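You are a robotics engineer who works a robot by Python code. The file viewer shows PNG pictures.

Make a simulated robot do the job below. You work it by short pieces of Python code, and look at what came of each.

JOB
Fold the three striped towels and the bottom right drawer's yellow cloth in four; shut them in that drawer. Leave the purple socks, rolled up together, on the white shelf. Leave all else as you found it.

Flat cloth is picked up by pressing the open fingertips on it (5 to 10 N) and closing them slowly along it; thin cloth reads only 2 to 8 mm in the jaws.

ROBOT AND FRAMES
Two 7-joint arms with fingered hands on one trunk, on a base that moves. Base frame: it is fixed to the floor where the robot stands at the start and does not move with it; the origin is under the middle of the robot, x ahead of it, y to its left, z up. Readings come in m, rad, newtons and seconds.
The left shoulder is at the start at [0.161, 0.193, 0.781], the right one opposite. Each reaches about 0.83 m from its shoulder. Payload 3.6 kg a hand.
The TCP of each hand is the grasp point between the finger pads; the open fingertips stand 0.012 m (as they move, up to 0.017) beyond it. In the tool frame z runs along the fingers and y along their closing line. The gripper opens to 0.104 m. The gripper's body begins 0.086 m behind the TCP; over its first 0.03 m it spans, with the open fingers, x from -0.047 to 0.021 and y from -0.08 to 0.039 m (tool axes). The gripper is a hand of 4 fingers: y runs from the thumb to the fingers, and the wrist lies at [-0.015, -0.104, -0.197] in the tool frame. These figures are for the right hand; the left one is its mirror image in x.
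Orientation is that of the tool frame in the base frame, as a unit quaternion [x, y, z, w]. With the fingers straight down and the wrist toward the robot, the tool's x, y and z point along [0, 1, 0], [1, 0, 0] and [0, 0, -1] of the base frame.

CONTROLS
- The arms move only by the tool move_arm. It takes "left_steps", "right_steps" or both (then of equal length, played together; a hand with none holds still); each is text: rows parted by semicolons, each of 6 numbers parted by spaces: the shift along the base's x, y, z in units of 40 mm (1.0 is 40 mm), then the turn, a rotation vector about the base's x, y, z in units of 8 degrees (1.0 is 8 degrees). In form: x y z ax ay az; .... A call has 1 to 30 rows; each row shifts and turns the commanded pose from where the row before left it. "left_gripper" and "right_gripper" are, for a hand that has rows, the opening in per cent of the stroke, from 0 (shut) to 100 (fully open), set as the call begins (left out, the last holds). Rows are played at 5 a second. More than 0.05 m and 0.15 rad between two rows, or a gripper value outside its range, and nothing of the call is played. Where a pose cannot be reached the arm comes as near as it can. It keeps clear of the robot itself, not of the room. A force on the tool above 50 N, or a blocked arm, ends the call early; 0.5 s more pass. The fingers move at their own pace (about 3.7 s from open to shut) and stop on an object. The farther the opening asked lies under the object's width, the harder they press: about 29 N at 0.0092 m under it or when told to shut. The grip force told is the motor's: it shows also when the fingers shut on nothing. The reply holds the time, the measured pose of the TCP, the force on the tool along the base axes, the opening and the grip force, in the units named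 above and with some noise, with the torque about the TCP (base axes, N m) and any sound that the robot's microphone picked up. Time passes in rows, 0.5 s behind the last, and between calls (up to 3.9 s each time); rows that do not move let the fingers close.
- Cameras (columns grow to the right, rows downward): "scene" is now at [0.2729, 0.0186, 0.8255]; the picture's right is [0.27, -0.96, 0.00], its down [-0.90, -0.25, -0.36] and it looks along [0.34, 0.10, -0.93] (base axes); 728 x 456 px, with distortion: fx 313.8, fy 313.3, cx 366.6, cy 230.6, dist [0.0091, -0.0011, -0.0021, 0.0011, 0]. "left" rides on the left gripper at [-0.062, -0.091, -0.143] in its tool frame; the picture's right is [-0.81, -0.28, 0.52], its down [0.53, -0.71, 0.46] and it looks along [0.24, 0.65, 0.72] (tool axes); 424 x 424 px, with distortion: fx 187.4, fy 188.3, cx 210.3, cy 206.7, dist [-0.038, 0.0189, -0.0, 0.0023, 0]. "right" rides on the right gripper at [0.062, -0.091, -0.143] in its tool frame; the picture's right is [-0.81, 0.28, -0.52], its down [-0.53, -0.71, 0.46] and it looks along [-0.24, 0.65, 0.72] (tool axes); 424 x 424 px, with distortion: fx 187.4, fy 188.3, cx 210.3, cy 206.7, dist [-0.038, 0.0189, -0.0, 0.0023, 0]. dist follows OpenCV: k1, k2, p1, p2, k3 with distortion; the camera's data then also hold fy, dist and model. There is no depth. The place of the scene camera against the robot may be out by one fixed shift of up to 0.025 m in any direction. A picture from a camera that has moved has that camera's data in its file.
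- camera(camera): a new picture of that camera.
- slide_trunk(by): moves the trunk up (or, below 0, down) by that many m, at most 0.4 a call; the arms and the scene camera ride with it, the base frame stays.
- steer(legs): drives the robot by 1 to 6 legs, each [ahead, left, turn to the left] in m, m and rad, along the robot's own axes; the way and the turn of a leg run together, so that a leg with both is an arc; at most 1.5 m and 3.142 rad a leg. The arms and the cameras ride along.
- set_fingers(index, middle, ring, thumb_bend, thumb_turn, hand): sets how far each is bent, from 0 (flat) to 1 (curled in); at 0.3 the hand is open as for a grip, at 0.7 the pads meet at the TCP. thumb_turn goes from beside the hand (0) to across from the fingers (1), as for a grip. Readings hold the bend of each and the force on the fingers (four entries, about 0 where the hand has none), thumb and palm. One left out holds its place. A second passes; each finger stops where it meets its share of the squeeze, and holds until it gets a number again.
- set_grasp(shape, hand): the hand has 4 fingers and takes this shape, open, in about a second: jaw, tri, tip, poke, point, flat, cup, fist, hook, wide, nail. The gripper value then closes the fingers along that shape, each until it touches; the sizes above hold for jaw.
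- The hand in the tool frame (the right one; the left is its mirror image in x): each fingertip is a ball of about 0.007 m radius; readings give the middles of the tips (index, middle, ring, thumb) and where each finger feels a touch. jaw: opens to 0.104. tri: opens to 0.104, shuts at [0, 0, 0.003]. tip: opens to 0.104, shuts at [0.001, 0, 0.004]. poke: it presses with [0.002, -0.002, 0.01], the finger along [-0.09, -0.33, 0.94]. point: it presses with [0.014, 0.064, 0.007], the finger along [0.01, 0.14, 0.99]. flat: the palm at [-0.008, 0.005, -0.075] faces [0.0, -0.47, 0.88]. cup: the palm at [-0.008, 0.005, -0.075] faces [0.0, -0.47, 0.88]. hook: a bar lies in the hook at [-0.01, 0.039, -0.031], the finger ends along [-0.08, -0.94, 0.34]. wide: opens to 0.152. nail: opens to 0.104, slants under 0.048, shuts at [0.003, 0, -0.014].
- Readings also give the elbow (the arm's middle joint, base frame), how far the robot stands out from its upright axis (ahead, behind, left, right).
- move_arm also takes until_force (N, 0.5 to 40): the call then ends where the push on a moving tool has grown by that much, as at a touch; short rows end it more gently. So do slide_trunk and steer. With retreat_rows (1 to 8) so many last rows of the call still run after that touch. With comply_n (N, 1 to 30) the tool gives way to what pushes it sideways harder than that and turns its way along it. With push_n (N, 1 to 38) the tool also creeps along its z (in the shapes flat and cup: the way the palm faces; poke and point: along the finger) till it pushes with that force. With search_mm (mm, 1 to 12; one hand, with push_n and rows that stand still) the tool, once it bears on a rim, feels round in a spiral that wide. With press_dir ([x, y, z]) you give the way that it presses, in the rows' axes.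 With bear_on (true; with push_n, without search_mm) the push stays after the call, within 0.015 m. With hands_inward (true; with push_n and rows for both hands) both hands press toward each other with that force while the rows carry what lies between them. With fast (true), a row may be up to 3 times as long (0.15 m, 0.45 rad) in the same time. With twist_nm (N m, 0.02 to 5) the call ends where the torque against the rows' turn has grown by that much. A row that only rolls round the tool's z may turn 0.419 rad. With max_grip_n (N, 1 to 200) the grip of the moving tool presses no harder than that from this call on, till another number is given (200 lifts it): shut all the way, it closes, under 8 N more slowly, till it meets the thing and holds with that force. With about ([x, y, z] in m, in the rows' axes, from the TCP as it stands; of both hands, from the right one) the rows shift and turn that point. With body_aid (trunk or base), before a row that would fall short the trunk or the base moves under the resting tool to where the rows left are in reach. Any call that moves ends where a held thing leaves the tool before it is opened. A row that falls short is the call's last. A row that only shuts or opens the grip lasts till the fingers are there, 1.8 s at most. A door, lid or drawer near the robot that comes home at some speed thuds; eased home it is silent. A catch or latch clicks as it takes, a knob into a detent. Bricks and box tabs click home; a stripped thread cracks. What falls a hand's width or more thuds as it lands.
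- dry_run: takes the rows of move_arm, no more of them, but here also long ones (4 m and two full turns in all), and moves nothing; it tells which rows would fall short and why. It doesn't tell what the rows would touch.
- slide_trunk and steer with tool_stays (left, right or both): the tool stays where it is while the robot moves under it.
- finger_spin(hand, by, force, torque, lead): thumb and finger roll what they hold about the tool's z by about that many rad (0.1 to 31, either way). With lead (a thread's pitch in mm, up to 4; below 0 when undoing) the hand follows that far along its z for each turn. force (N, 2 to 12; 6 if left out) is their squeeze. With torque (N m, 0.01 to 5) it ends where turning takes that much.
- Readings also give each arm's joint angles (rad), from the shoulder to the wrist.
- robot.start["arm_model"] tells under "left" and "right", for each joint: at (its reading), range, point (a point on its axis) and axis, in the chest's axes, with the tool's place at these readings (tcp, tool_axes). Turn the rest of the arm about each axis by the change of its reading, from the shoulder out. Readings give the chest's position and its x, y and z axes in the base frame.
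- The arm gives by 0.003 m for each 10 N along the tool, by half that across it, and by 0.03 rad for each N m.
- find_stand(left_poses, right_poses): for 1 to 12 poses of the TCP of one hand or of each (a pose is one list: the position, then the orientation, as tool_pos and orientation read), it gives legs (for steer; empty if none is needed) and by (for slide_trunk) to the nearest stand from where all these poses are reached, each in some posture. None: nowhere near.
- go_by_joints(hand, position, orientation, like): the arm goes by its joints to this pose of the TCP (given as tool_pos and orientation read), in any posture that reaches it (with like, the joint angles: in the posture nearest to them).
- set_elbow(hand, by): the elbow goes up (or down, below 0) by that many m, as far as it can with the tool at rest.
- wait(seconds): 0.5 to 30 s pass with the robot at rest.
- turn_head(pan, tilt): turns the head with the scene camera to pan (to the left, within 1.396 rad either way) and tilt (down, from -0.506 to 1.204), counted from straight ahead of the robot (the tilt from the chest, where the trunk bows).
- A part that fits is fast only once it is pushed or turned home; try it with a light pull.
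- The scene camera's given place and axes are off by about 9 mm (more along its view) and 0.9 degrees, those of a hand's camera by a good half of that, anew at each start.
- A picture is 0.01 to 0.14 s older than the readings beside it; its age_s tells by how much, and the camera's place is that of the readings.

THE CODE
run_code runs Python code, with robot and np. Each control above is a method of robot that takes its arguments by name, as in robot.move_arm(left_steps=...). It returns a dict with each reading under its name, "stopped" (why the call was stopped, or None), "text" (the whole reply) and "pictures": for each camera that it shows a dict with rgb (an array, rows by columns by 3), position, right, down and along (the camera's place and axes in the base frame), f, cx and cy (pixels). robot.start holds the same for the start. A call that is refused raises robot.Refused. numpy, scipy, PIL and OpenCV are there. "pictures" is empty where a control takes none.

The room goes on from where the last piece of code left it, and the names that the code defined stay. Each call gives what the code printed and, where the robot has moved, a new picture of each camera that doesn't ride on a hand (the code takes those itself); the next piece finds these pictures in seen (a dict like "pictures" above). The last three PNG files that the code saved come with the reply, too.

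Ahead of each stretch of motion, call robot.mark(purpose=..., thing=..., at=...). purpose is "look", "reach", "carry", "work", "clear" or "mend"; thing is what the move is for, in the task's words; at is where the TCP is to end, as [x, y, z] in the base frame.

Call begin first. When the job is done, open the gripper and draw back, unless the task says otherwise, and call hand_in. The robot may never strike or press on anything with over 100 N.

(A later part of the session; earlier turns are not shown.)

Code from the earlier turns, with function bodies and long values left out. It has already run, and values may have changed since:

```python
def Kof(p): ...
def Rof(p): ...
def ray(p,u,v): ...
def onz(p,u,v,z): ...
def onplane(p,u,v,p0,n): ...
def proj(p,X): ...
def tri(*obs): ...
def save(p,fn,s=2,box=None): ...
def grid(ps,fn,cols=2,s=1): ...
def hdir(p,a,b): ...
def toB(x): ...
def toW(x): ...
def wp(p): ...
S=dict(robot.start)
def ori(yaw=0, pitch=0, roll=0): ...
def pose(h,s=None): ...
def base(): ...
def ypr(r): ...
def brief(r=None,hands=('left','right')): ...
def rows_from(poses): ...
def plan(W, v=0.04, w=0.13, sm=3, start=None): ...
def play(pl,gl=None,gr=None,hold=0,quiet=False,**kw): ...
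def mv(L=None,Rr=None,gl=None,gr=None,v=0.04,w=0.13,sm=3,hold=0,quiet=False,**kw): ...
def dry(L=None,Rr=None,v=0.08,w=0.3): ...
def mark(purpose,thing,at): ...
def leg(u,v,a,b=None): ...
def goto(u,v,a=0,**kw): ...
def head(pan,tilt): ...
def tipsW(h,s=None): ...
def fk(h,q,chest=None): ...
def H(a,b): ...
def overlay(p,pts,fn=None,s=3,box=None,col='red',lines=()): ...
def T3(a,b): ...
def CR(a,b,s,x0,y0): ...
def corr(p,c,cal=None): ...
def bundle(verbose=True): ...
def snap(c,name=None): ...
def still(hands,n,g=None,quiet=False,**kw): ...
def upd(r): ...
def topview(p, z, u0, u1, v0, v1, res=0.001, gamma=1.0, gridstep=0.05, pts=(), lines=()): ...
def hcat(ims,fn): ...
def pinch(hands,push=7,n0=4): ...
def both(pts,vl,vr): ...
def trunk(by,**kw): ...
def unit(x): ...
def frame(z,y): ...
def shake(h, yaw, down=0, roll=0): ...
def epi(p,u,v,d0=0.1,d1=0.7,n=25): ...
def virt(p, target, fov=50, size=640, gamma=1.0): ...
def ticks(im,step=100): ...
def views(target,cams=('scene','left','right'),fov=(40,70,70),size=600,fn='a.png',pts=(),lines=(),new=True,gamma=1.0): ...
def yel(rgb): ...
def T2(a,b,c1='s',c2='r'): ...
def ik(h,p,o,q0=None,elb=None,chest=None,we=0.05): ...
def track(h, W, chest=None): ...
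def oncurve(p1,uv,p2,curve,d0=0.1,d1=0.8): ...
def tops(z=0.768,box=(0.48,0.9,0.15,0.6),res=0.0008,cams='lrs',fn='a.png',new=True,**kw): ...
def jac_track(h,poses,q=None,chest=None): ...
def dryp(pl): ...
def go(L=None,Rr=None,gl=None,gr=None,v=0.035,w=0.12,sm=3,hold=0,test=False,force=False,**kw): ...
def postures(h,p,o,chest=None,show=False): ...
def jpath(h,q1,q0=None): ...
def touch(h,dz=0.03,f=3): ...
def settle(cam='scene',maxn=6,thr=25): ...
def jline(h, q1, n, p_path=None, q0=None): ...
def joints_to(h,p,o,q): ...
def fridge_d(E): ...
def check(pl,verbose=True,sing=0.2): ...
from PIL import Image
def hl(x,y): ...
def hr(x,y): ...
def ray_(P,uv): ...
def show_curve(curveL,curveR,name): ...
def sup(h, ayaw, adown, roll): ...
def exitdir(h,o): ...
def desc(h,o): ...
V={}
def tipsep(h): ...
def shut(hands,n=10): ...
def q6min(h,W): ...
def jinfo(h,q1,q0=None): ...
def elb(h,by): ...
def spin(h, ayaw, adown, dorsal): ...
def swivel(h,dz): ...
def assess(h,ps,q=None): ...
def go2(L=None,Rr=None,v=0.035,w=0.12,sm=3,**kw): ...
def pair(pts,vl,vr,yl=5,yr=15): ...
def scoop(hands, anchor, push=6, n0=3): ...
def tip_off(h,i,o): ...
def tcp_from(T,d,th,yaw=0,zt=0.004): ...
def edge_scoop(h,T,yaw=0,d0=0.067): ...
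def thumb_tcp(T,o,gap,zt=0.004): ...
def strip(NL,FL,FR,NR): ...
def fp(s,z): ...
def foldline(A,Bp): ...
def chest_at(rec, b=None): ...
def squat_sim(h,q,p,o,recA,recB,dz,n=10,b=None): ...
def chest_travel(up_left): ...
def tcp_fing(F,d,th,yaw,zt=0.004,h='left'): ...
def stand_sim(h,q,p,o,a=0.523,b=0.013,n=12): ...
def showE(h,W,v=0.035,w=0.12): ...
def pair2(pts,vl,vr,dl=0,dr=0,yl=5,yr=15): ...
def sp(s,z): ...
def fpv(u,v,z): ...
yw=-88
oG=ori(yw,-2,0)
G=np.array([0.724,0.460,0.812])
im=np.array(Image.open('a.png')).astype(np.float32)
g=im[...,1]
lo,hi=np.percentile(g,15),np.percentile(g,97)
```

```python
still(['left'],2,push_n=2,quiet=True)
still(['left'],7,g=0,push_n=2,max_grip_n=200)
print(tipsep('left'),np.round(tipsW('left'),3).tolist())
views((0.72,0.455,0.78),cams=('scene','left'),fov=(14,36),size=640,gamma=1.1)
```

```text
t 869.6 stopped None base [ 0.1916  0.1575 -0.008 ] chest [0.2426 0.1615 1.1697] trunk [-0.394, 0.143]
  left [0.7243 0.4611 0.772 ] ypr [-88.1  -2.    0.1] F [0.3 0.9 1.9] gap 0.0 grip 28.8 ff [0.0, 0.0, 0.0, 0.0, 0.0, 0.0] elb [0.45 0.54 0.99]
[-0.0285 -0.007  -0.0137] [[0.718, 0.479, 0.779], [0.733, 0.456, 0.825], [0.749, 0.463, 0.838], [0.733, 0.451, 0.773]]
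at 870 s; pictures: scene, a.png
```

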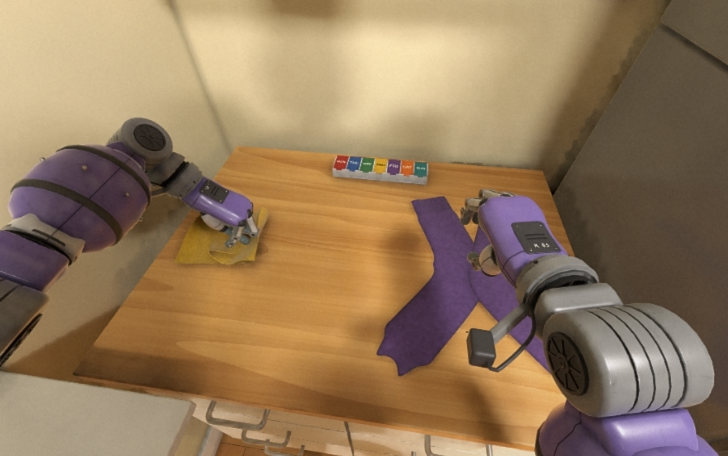

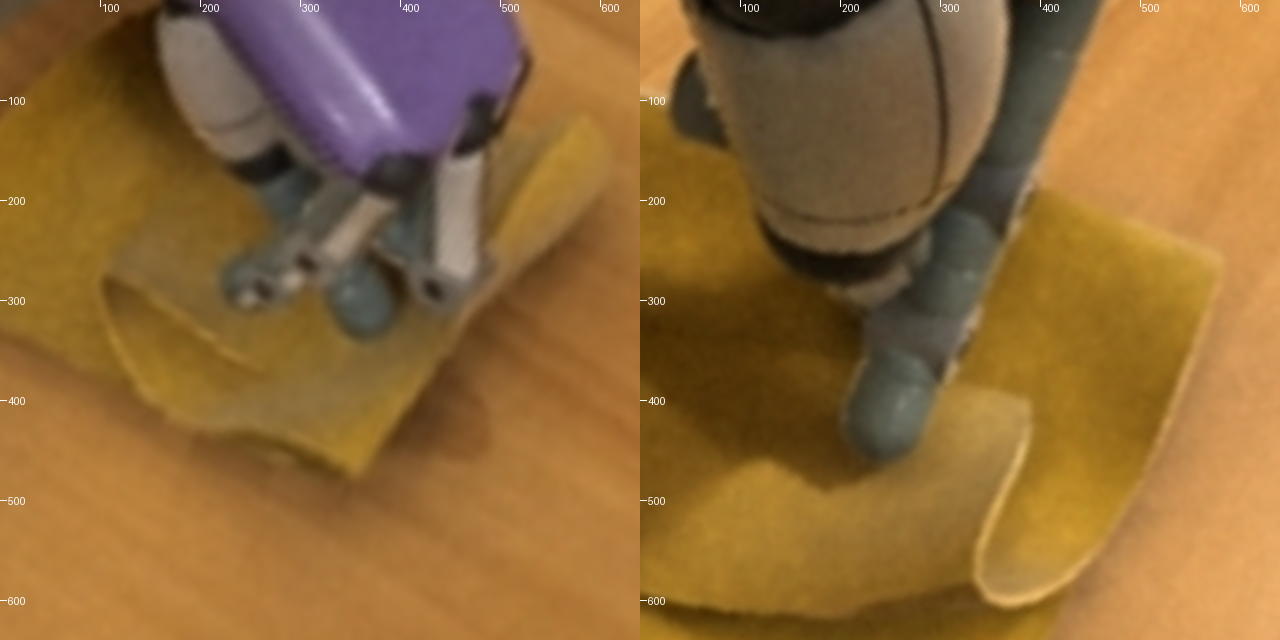

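```python
p,o=pose('left')
go2(L=[(p+[0,0.004,0.035],o)],v=0.012)
go2(L=[(p+[0.005,0.0,0.06],o)],v=0.008,gl=19,hold=2)
views((0.72,0.485,0.778),cams=('scene','left'),fov=(18,45),size=640,gamma=1.1)
tops(0.772,box=(0.62,0.88,0.36,0.62),res=0.0004,cams='sl',fn='b.png',new=False)
```

```text
l q [ 1.23  0.71 -0.44  1.12  1.43 -1.63 -1.47] |q6|>1.58 m j6 0.38 elb [0.45 0.55 1.  ] vmax 0.55 zmin 0.99 
t 871.1 stopped None base [ 0.1916  0.1575 -0.008 ] chest [0.2428 0.1614 1.1697] trunk [-0.394, 0.143]
  left [0.7243 0.465  0.8064] ypr [-88.1  -2.    0.1] F [ 0.3  0.2 -0.3] gap 0.0 grip 2.6 ff [0.0, 0.0, 0.0, 0.0, 0.0, 0.0] elb [0.45 0.55 1.  ]
  l q [ 1.27  0.72 -0.44  1.15  1.43 -1.67 -1.42] |q6|>1.64 m j6 0.33 elb [0.45 0.55 1.  ] vmax 0.55 zmin 1.00 
t 872.9 stopped None base [ 0.1916  0.1575 -0.008 ] chest [0.2428 0.1615 1.1697] trunk [-0.394, 0.143]
  left [0.7292 0.4608 0.8321] ypr [-88.1  -2.    0.1] F [0.4 0.1 0. ] gap 0.0213 grip 0.2 ff [0.0, 0.0, 0.1, 0.0, 0.1, 0.0] elb [0.45 0.55 1.  ]
at 873 s; pictures: scene, a.png, b.png
```

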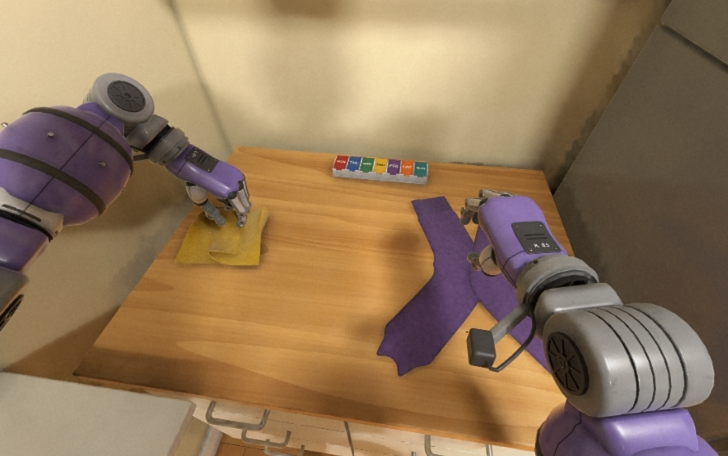

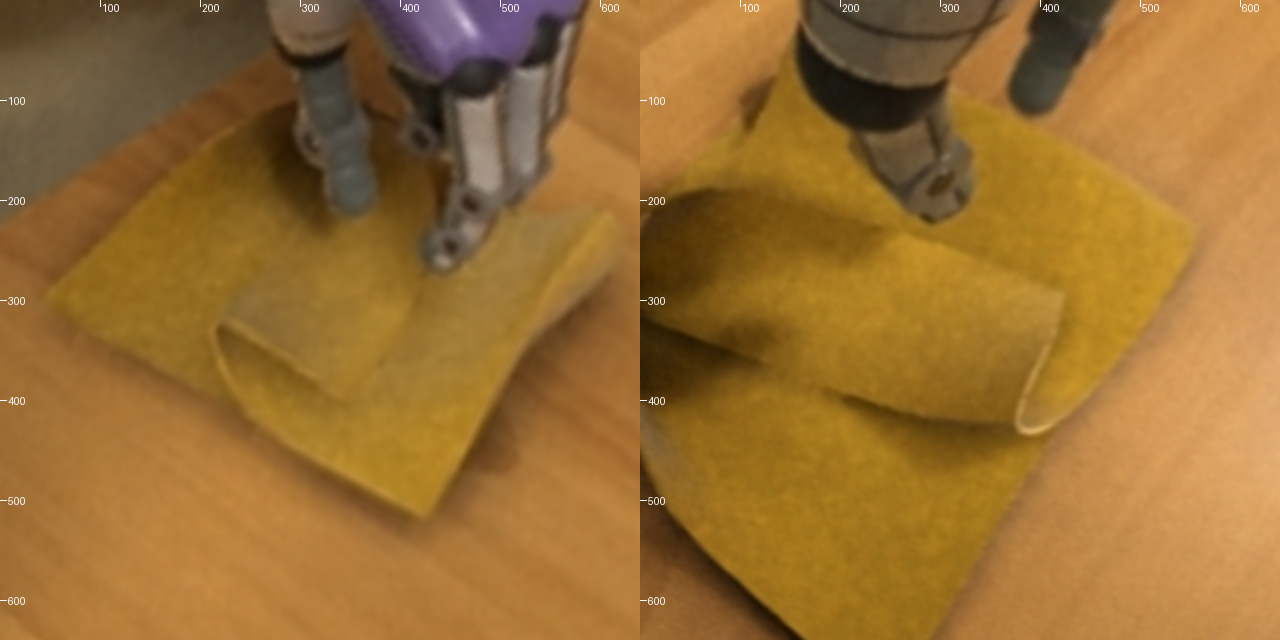

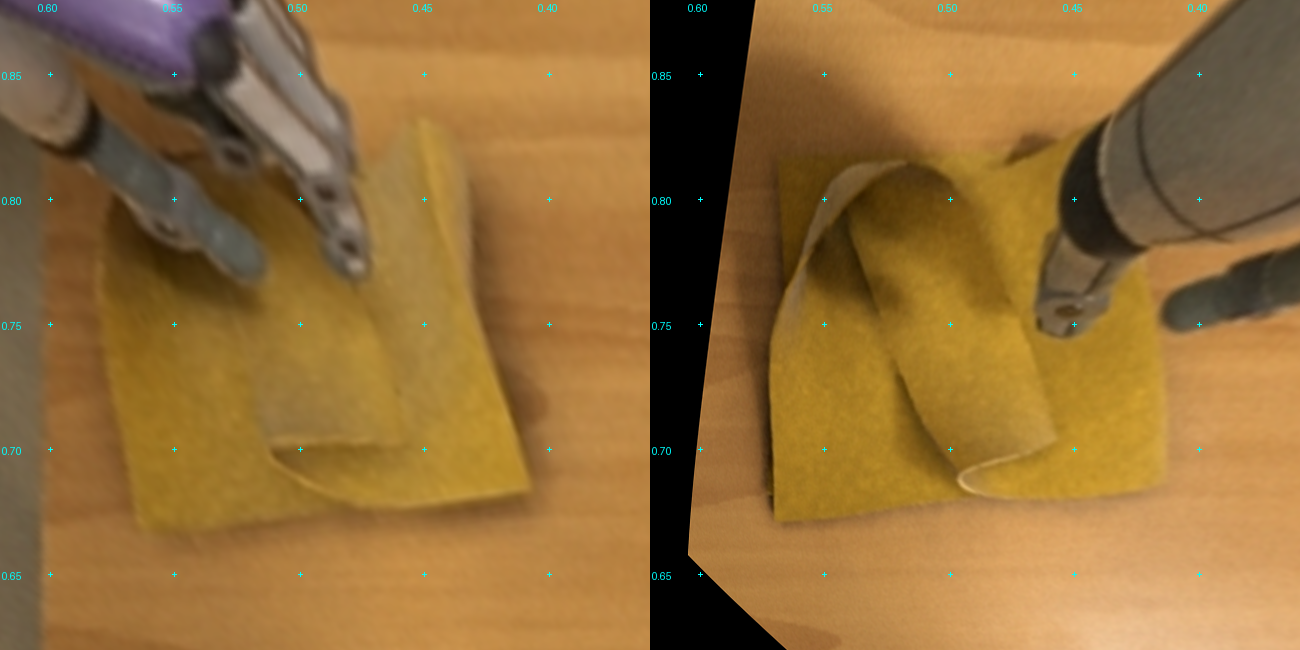

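```python
print('corner',tri((V['s'],347,401),(V['l'],423,292)), 'fold',tri((V['s'],218,325),(V['l'],378,420)))
oD=ori(-85,-24,0); tipT=np.array([0.0,0.0405,0.003])   # index tip in the tool frame at about 62 %
def ip(u,v,z): return np.array([u,v,z])-oD.apply(tipT)
go2(L=[(ip(0.716,0.464,0.812),oD)],gl=62,v=0.004,w=0.05)
tipT=np.array(S['left_fingertips'][0]); print(tipT,np.round(tipsW('left'),3).tolist())
go2(L=[(ip(0.716,0.466,0.786),oD),(ip(0.715,0.472,0.7835),oD),(ip(0.708,0.508,0.7835),oD)],v=0.007,sm=2)
views((0.72,0.50,0.778),cams=('scene','left'),fov=(18,45),size=640,gamma=1.1)
```

```text
corner (array([0.7042, 0.4574, 0.772 ]), [0.0006, 0.0006]) fold (array([0.6883, 0.4995, 0.7889]), [0.0003, 0.0003])
  l q [ 1.27  0.79 -0.57  1.36  1.18 -1.7  -1.2 ] |q6|>1.67 m j6 0.31 elb [0.44 0.56 1.01] vmax 0.56 zmin 1.00 
t 875.9 stopped None base [ 0.1916  0.1575 -0.008 ] chest [0.2429 0.1614 1.1697] trunk [-0.394, 0.143]
  left [0.7133 0.5002 0.8303] ypr [-84.8 -23.7  -0.1] F [1.2 0.3 0.4] gap 0.0619 grip 0.2 ff [0.0, 0.0, 0.0, 0.0, 0.1, 0.0] elb [0.44 0.56 1.01]
[0.0002 0.0391 0.0037] [[0.717, 0.466, 0.811], [0.724, 0.485, 0.874], [0.74, 0.486, 0.884], [0.71, 0.538, 0.843]]
  l q [ 1.22  0.83 -0.55  1.27  1.19 -1.63 -1.33] |q6|>1.63 m j6 0.32 elb [0.43 0.57 1.01] vmax 0.57 zmin 1.00 
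t 878.4 stopped None base [ 0.1916  0.1575 -0.008 ] chest [0.2428 0.1615 1.1697] trunk [-0.394, 0.143]
  left [0.7053 0.5416 0.8028] ypr [-85.1 -24.    0.1] F [1.3 0.4 0.7] gap 0.0619 grip 0.1 ff [0.1, 0.0, 0.1, 0.0, 0.1, 0.0] elb [0.43 0.57 1.01]
at 878 s; pictures: scene, a.png
```

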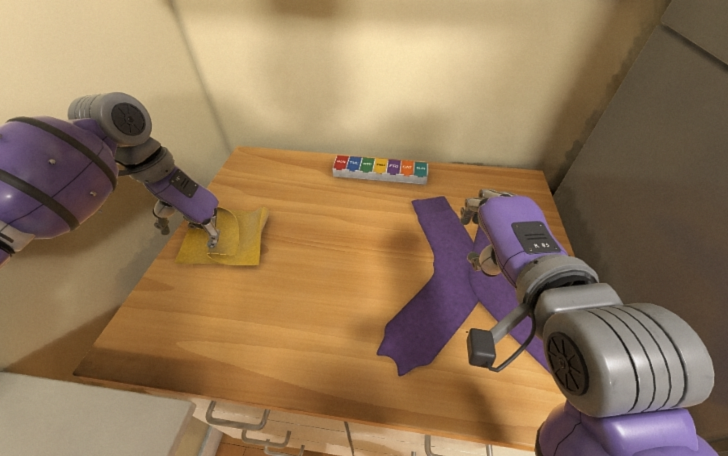

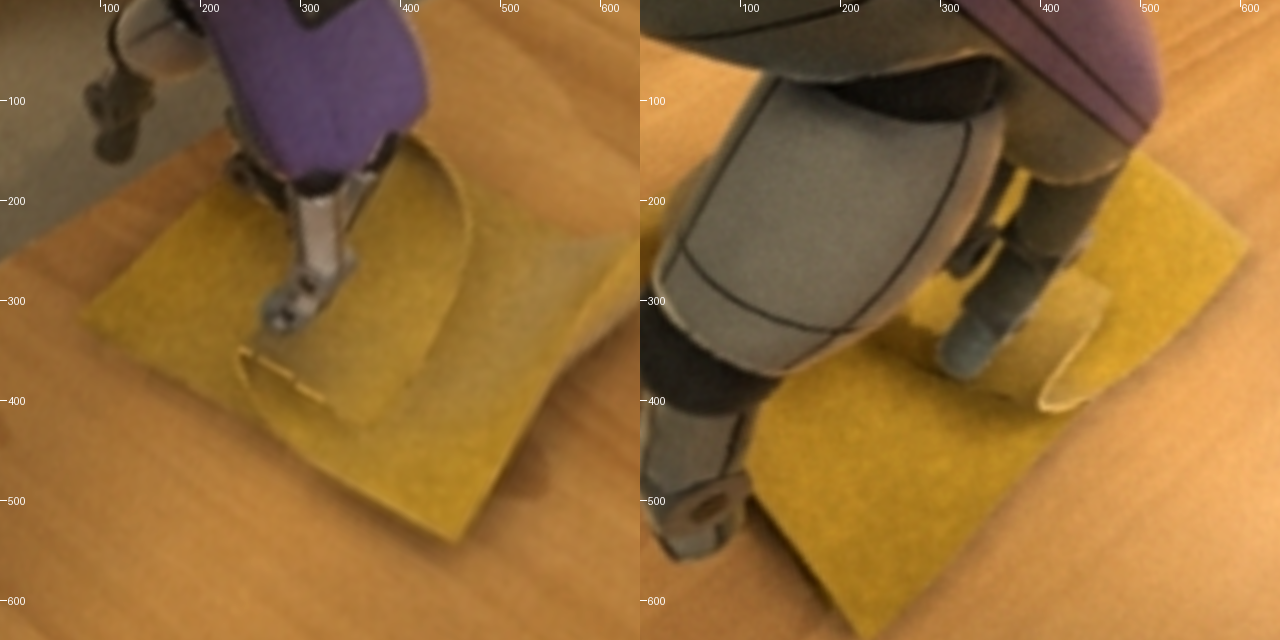

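```python
go2(L=[(ip(0.712,0.50,0.80),oD),(ip(0.718,0.468,0.796),oD),(ip(0.718,0.467,0.786),oD)],v=0.015,sm=2)
play(plan({'left':[(ip(0.718,0.467,0.770),oD)]},0.002,0.1,1),until_force=1.0,quiet=True)
brief(hands=['left']); T0=tipsW('left')[0].copy(); print(T0)
zz=min(T0[2]-0.001,0.778)
go2(L=[(ip(0.717,0.472,zz),oD),(ip(0.713,0.495,zz),oD)],v=0.005,sm=1)
views((0.72,0.50,0.778),cams=('scene','left'),fov=(18,45),size=640,gamma=1.1)
tops(0.772,box=(0.62,0.88,0.36,0.62),res=0.0005,cams='s',fn='b.png',new=False)
```

```text
l q [ 1.25  0.77 -0.58  1.31  1.15 -1.64 -1.24] |q6|>1.64 m j6 0.34 elb [0.44 0.56 1.  ] vmax 0.57 zmin 1.00 
t 880.0 stopped None base [ 0.1916  0.1575 -0.008 ] chest [0.2428 0.1615 1.1697] trunk [-0.394, 0.143]
  left [0.7153 0.5014 0.806 ] ypr [-85.1 -24.1   0.1] F [1.5 0.5 0.6] gap 0.0619 grip 0.1 ff [0.0, 0.0, 0.0, 0.0, 0.0, 0.1] elb [0.44 0.56 1.  ]
t 882.1 stopped stopped in row 8 (left hand): the force on the tool changed by as much as was asked; the commanded pose now lies on the row's line, as far along as the tool got base [ 0.1916  0.1575 -0.008 ] chest [0.2427 0.1615 1.1697] trunk [-0.394, 0.143]
  left [0.7147 0.5017 0.7945] ypr [-85.1 -24.    0.1] F [1.3 0.6 1.9] gap 0.0632 grip 0.0 ff [0.0, 0.1, 0.0, 0.0, 0.1, 0.1] elb [0.44 0.55 1.  ]
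[0.7179 0.4676 0.7752]
  l q [ 1.22  0.8  -0.56  1.26  1.17 -1.62 -1.32] |q6|>1.62 m j6 0.39 elb [0.43 0.56 1.  ] vmax 0.56 zmin 1.00 
t 883.8 stopped None base [ 0.1916  0.1575 -0.008 ] chest [0.2427 0.1615 1.1697] trunk [-0.394, 0.143]
  left [0.7098 0.5286 0.7941] ypr [-84.6 -23.8  -0.4] F [1.4 0.1 2.7] gap 0.0653 grip 0.1 ff [0.0, 0.1, 0.0, 0.1, 0.0, 0.0] elb [0.44 0.56 1.  ]
at 884 s; pictures: scene, a.png, b.png
```

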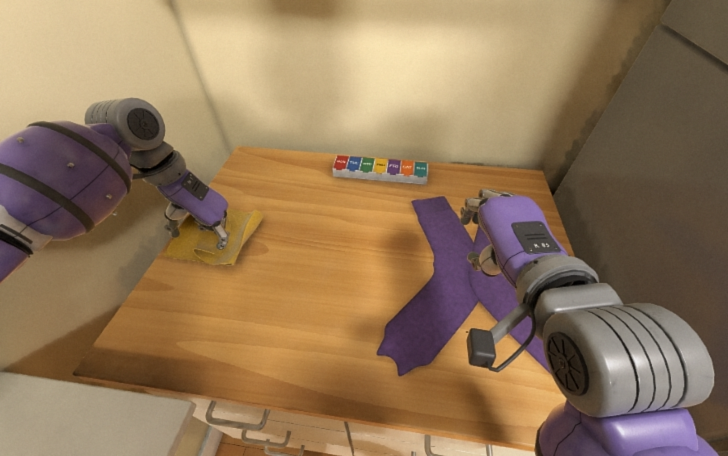

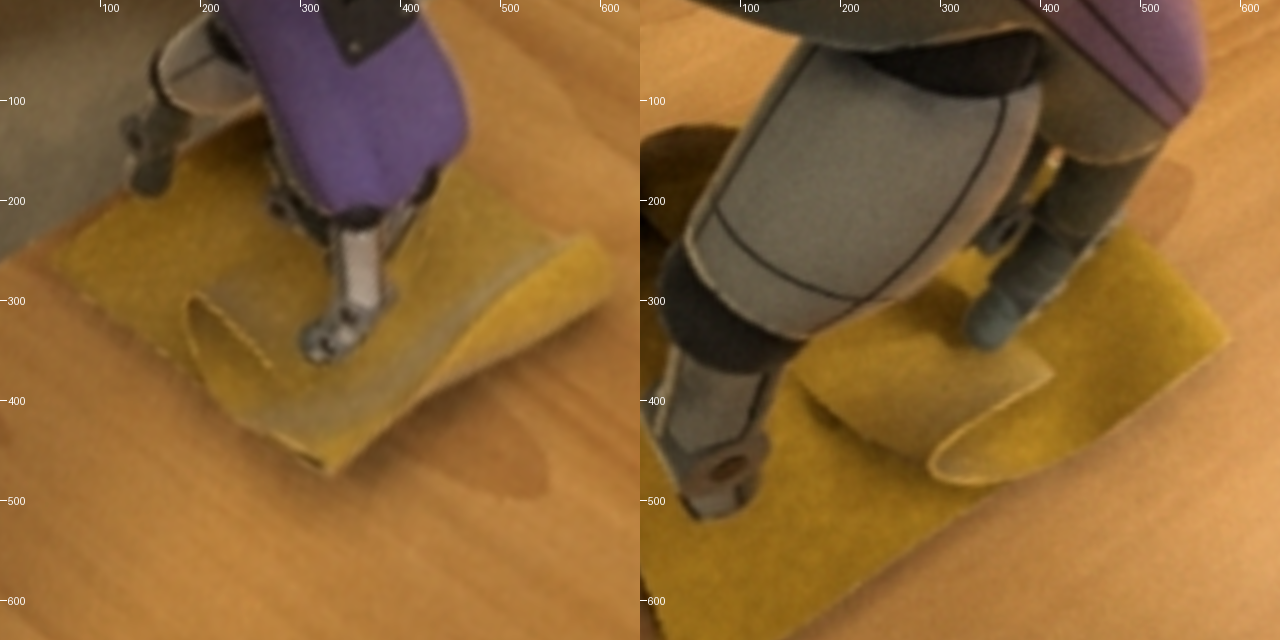

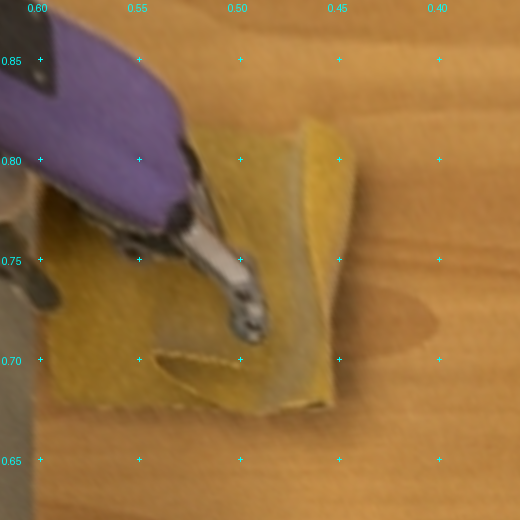

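```python
mark('mend','yellow cloth: slide it back from the counter end',ip(0.70,0.41,0.78))
go2(L=[(ip(0.70,0.41,zz+0.0005),oD),(ip(0.70,0.41,zz+0.02),oD),(ip(0.72,0.385,0.83),oD)],v=[0.012,0.012,0.02],sm=1)
views((0.72,0.43,0.778),cams=('scene','left'),fov=(22,55),size=640,gamma=1.1)
tops(0.772,box=(0.62,0.88,0.30,0.56),res=0.0004,cams='sl',fn='b.png',new=False)
```

```text
l q [ 1.31  0.67 -0.61  1.48  1.13 -1.76 -1.  ] |q6|>1.62 m j6 0.25 elb [0.47 0.53 1.  ] vmax 0.56 zmin 0.99 
t 886.6 stopped None base [ 0.1916  0.1575 -0.008 ] chest [0.2429 0.1613 1.1697] trunk [-0.394, 0.143]
  left [0.7162 0.4189 0.8486] ypr [-85.  -24.    0.2] F [1.2 0.9 0.7] gap 0.0655 grip 0.0 ff [0.1, 0.1, 0.0, 0.1, 0.0, 0.0] elb [0.47 0.53 1.  ]
at 887 s; pictures: scene, a.png, b.png
```

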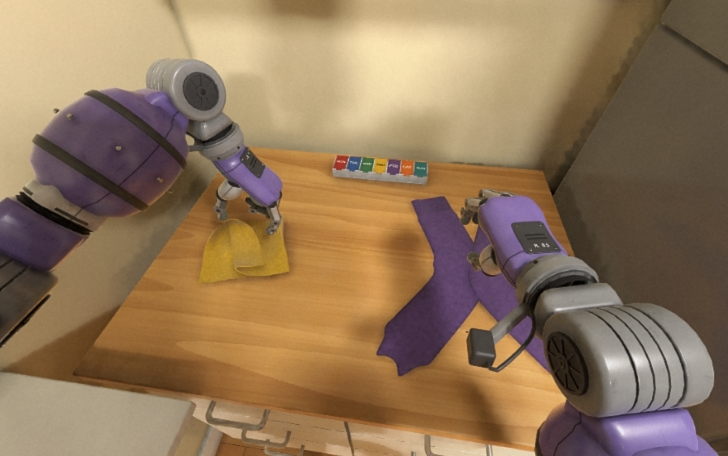

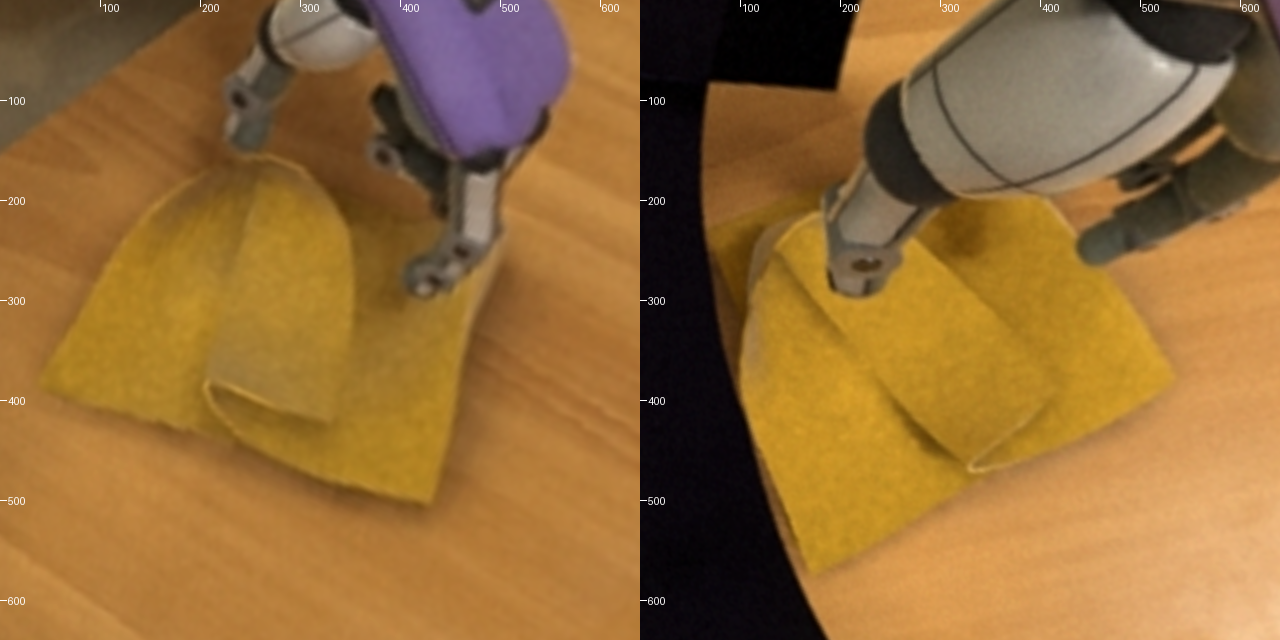

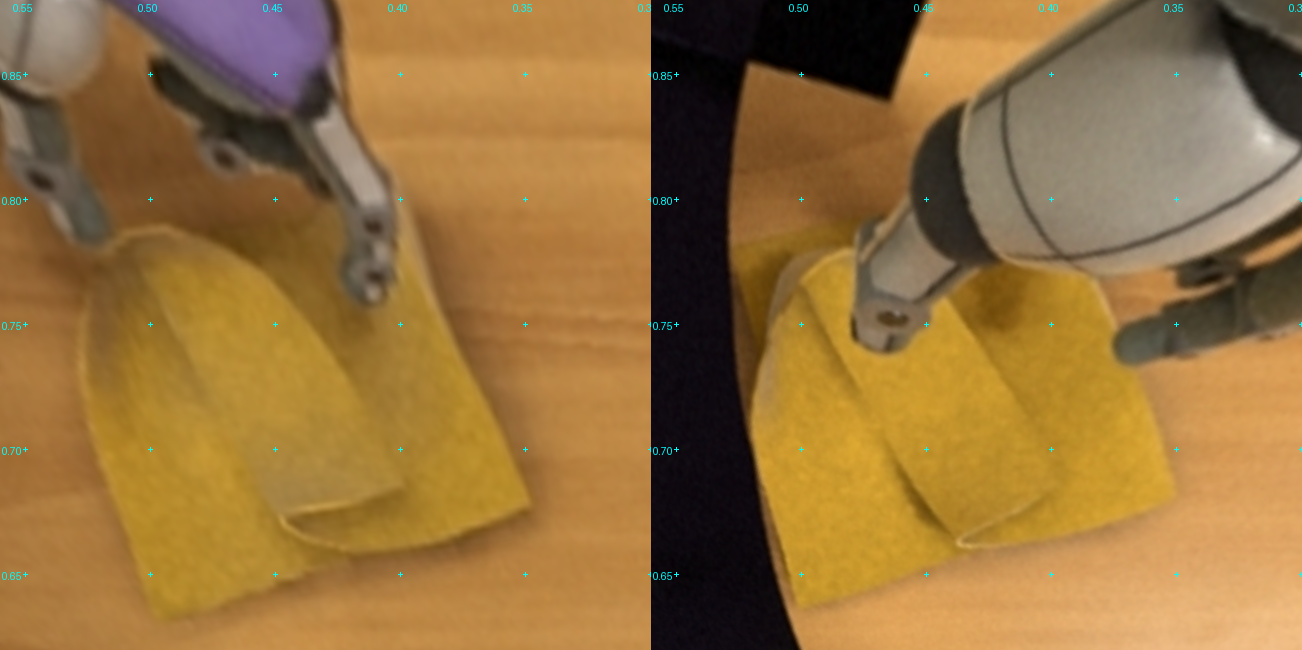

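```python
upd(robot.set_grasp(shape='jaw',hand='left'))
m,n,t,yw=foldline((0.678,0.349),(0.80,0.393)); print(m,n,t,yw)
o=ori(yw,-2,0); G=np.r_[m+n*(0.031-0.013)+t*0.009,0.806]
mark('reach','yellow cloth',G-[0,0,0.03])
go2(L=[(G+np.r_[n*0.005,0.025],ori(yw-3,-8,0)),(G,o)],gl=46,v=0.008,hold=2)
print(np.round(tipsW('left'),3).tolist())
views(G-[0,0,0.03],cams=('scene','left'),fov=(20,50),size=640,pts=[np.r_[x[:2],0.761] for x in tipsW('left')[:3]]+[np.r_[tipsW('left')[3][:2],0.77]],gamma=1.1)
```

```text
[0.739 0.371] [-0.3393  0.9407] [0.9407 0.3393] -70.16787014978159
  l q [ 1.13  0.63 -0.39  1.36  1.26 -1.46 -1.  ] |q6|>1.46 m j6 0.26 elb [0.44 0.53 0.97] vmax 0.53 zmin 0.97 
t 890.2 stopped None base [ 0.1916  0.1575 -0.008 ] chest [0.2428 0.1614 1.1697] trunk [-0.394, 0.143]
  left [0.7415 0.3908 0.8066] ypr [-70.3  -2.2   0.1] F [ 0.1 -0.   0. ] gap 0.0476 grip 0.0 ff [0.0, 0.1, 0.0, 0.0, 0.0, 0.0] elb [0.44 0.52 0.97]
[[0.746, 0.361, 0.801], [0.762, 0.365, 0.801], [0.778, 0.37, 0.805], [0.73, 0.421, 0.805]]
at 890 s; pictures: scene, a.png
```

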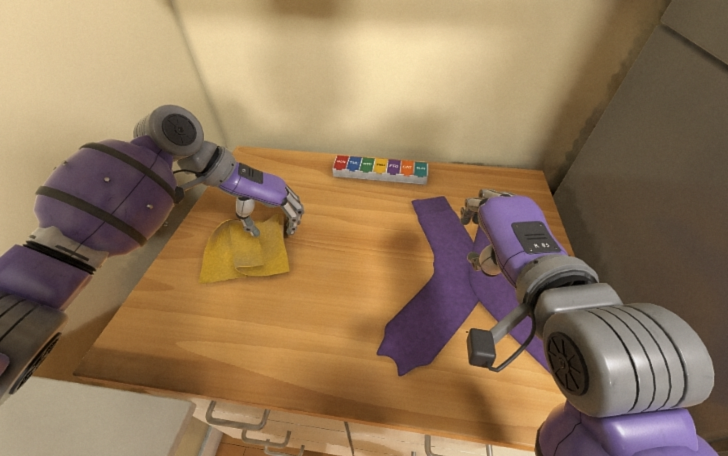

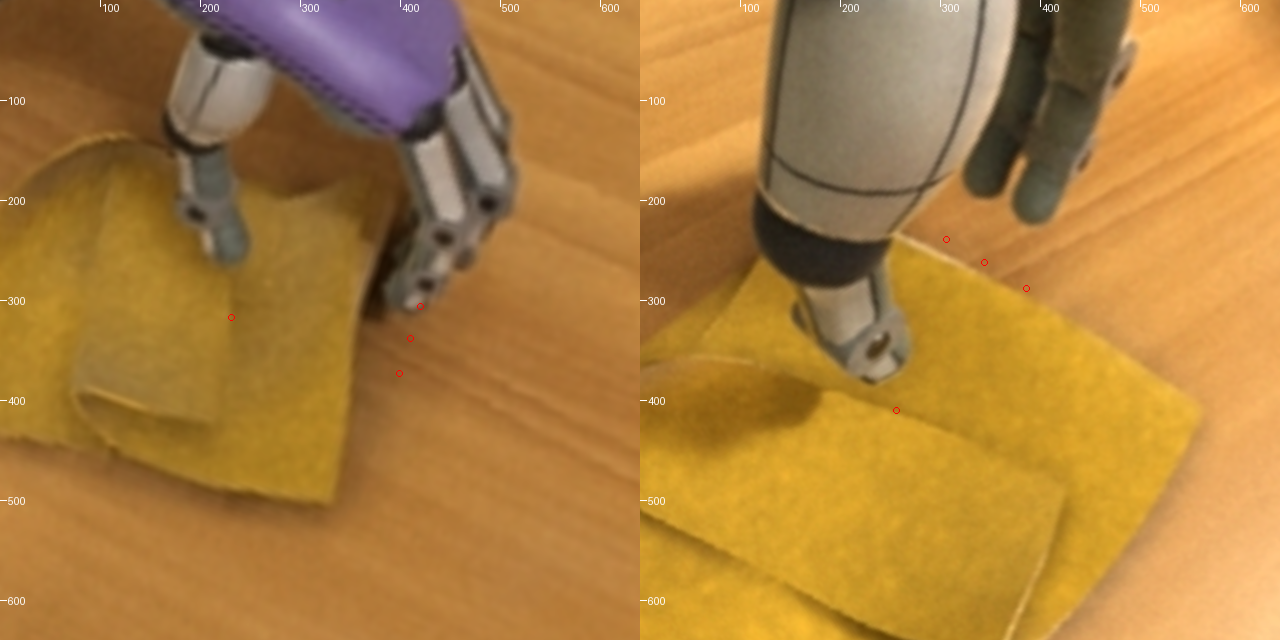

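```python
G2=G-np.r_[n*0.006,0]
play(plan({'left':[(G2+[0,0,-0.012],o),(G2+[0,0,-0.04],o)]},0.004,0.1,1),until_force=2,quiet=True)
scoop(['left'],{'left':'thumb'})
views(G+np.r_[n*0.03,-0.02],cams=('scene','left'),fov=(22,55),size=640)
```

```text
t 893.9 stopped None base [ 0.1916  0.1575 -0.008 ] chest [0.2425 0.1613 1.1697] trunk [-0.394, 0.143]
  left [0.7436 0.3855 0.7732] ypr [-70.3  -1.8   0.1] F [0.4 0.4 4. ] gap 0.0478 grip 0.2 ff [0.0, 0.6, 0.0, 0.0, 0.0, 0.0] elb [0.44 0.52 0.96]
t 897.0 stopped None base [ 0.1916  0.1575 -0.008 ] chest [0.2425 0.1612 1.1697] trunk [-0.394, 0.143]
  left [0.7364 0.4073 0.7748] ypr [-70.3  -1.6   0. ] F [ 1.3 -0.7  8.1] gap 0.0 grip 29.1 ff [0.0, 0.0, 0.0, 0.0, 0.0, 0.0] elb [0.43 0.53 0.96]
  tipsep left [0.0168 0.0158 0.0149]
[[0.731, 0.404, 0.771], [0.748, 0.411, 0.771], [0.763, 0.417, 0.775], [0.732, 0.422, 0.771]]
at 897 s; pictures: scene, a.png
```

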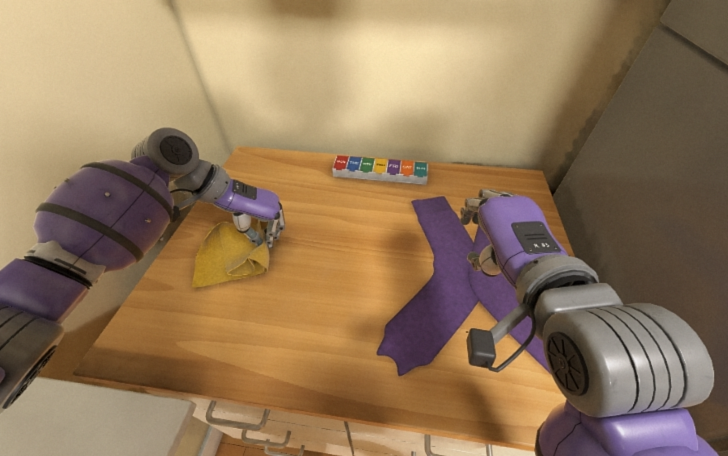

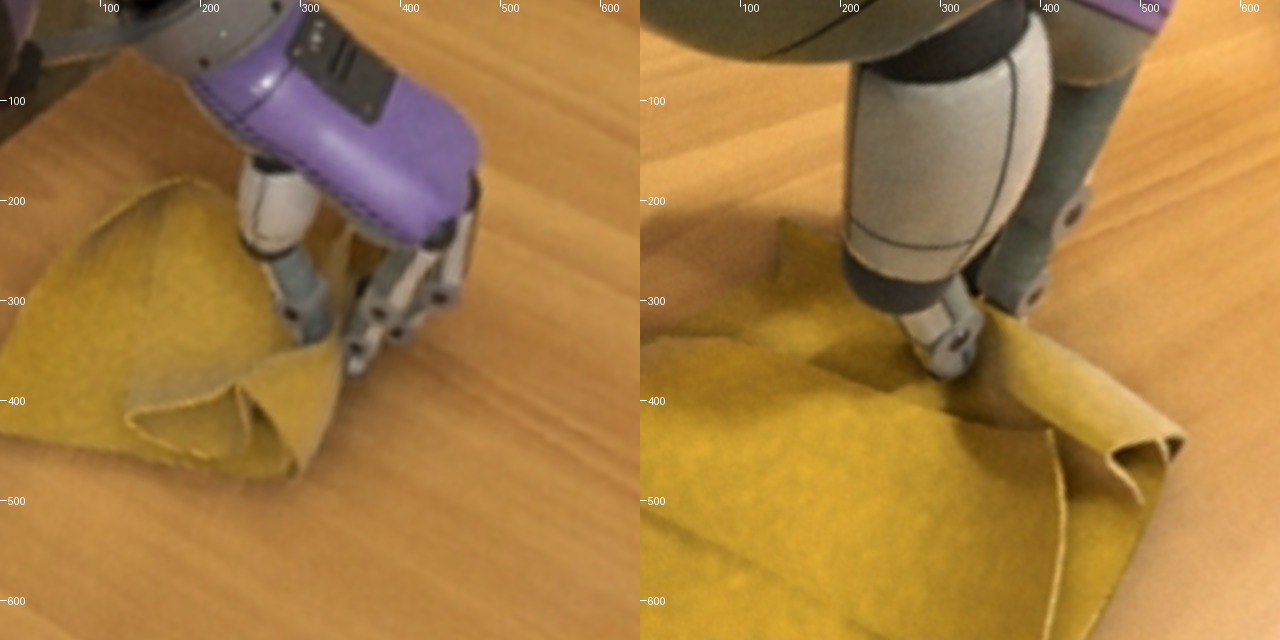

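```python
views((0.69,0.40,0.775),cams=('scene','left'),fov=(11,28),size=700,gamma=1.0)
tops(0.770,box=(0.58,0.84,0.32,0.58),res=0.0004,cams='sl',fn='b.png',new=False)
```

```text
at 897 s; pictures: a.png, b.png
```

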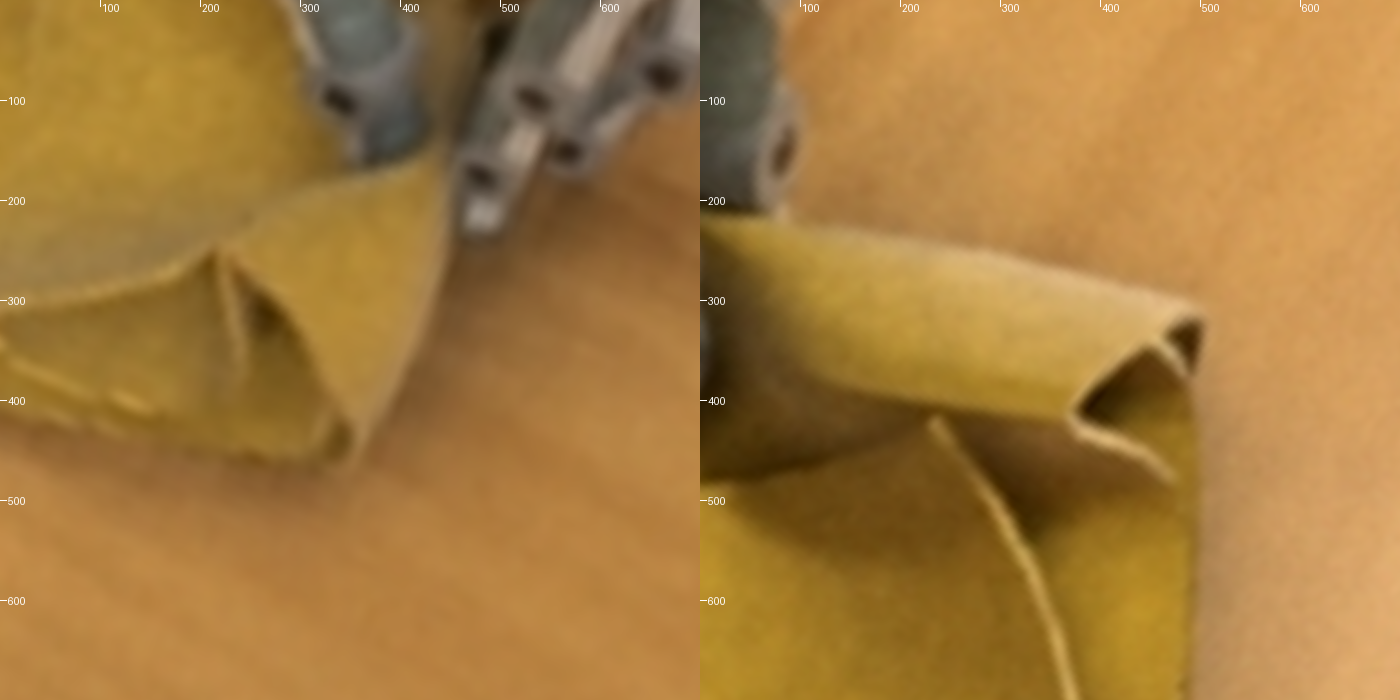

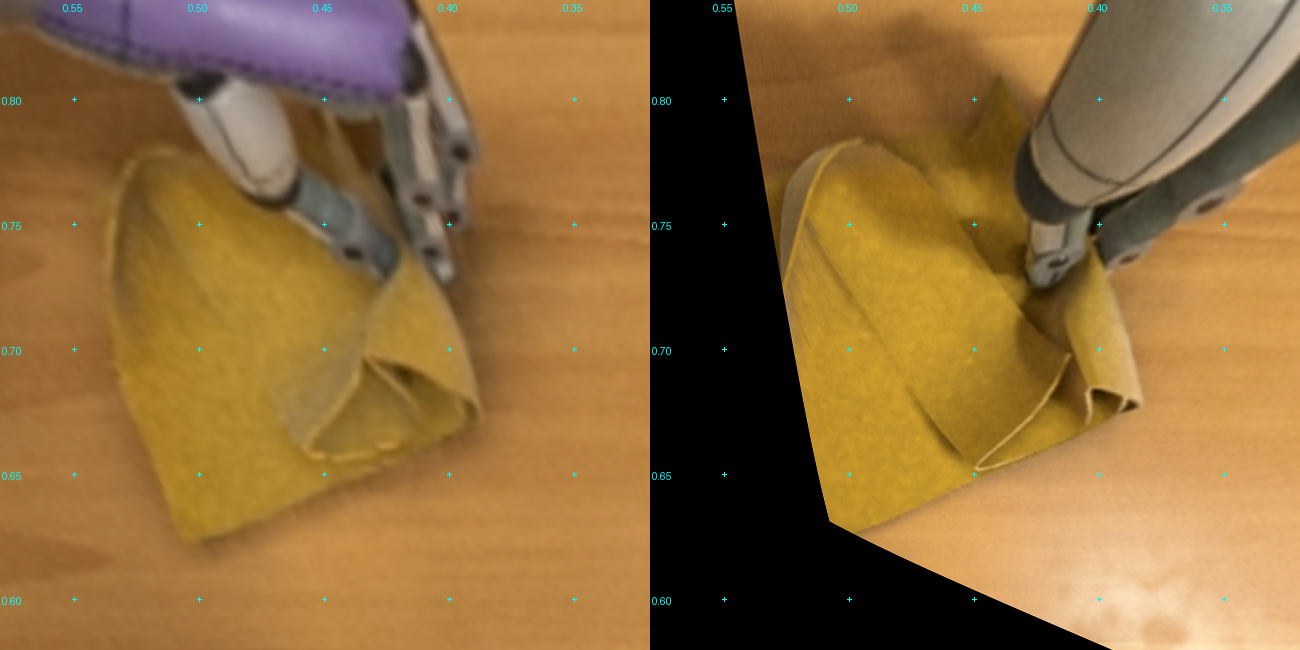

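```python
mark('carry','yellow cloth',(0.70,0.38,0.95))
p,o=pose('left')
go2(L=[(p+np.r_[n*0.004,0.045],o)],v=0.009)
print(tipsep('left'))
views((0.70,0.42,0.79),cams=('scene','left','right'),fov=(20,50,34),size=600,gamma=1.0)
```

```text
l q [ 1.12  0.67 -0.36  1.38  1.3  -1.49 -1.01] |q6|>1.41 m j6 0.52 elb [0.43 0.54 0.97] vmax 0.54 zmin 0.96 
t 899.3 stopped None base [ 0.1916  0.1575 -0.008 ] chest [0.2428 0.1615 1.1697] trunk [-0.394, 0.143]
  left [0.7346 0.4118 0.8164] ypr [-70.3  -1.7  -0.1] F [ 0.2  0.3 -0.4] gap 0.0 grip 28.8 ff [0.0, 0.1, 0.1, 0.1, 0.0, 0.1] elb [0.43 0.54 0.97]
[0.0164 0.0156 0.0124]
at 900 s; pictures: scene, a.png
```

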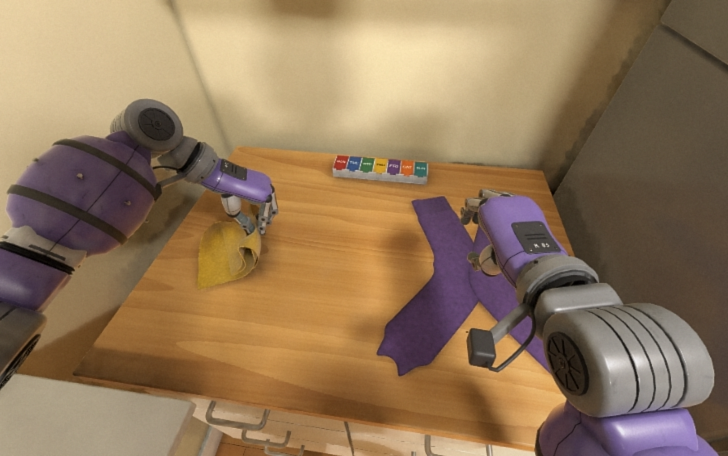

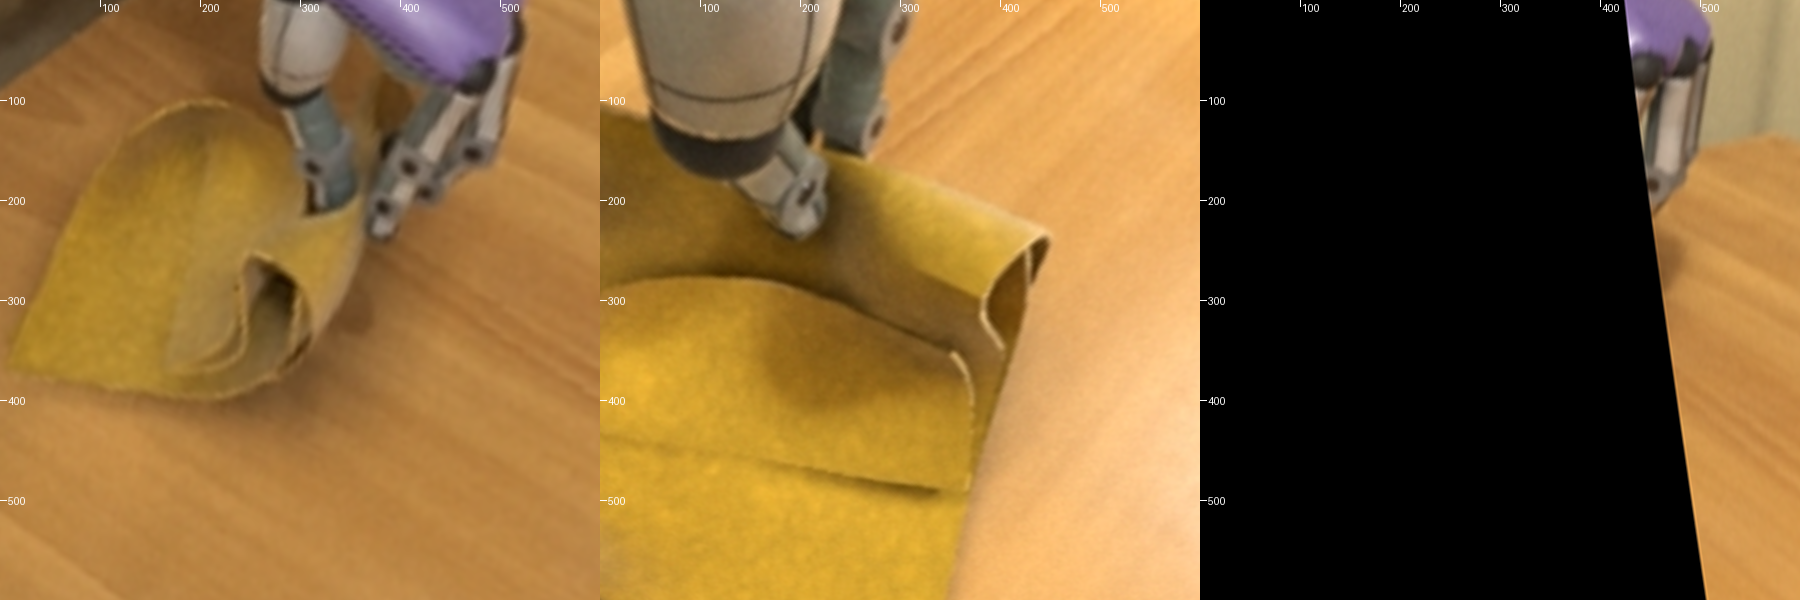

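```python
p,o=pose('left')
go2(L=[(p+np.r_[n*0.005,0.06],o),(p+np.r_[-n*0.01,0.13],ori(-68,0,0))],v=0.012)
print(tipsep('left'))
views(pose('left')[0]-[0,0,0.05],cams=('scene','left','right'),fov=(30,70,40),size=600,gamma=0.9)
```

```text
l q [ 1.31  0.71 -0.32  1.52  1.38 -1.68 -0.76] |q6|>1.49 m j6 0.33 elb [0.46 0.55 1.01] vmax 0.55 zmin 0.97 
t 902.6 stopped None base [ 0.1916  0.1575 -0.008 ] chest [0.2428 0.1614 1.1697] trunk [-0.394, 0.143]
  left [0.7378 0.4026 0.9458] ypr [-67.9  -0.3  -0.2] F [ 0.5  0.1 -0.4] gap 0.0 grip 28.9 ff [0.0, 0.1, 0.1, 0.1, 0.0, 0.1] elb [0.46 0.55 1.01]
[0.0157 0.0149 0.0117]
at 903 s; pictures: scene, a.png
```

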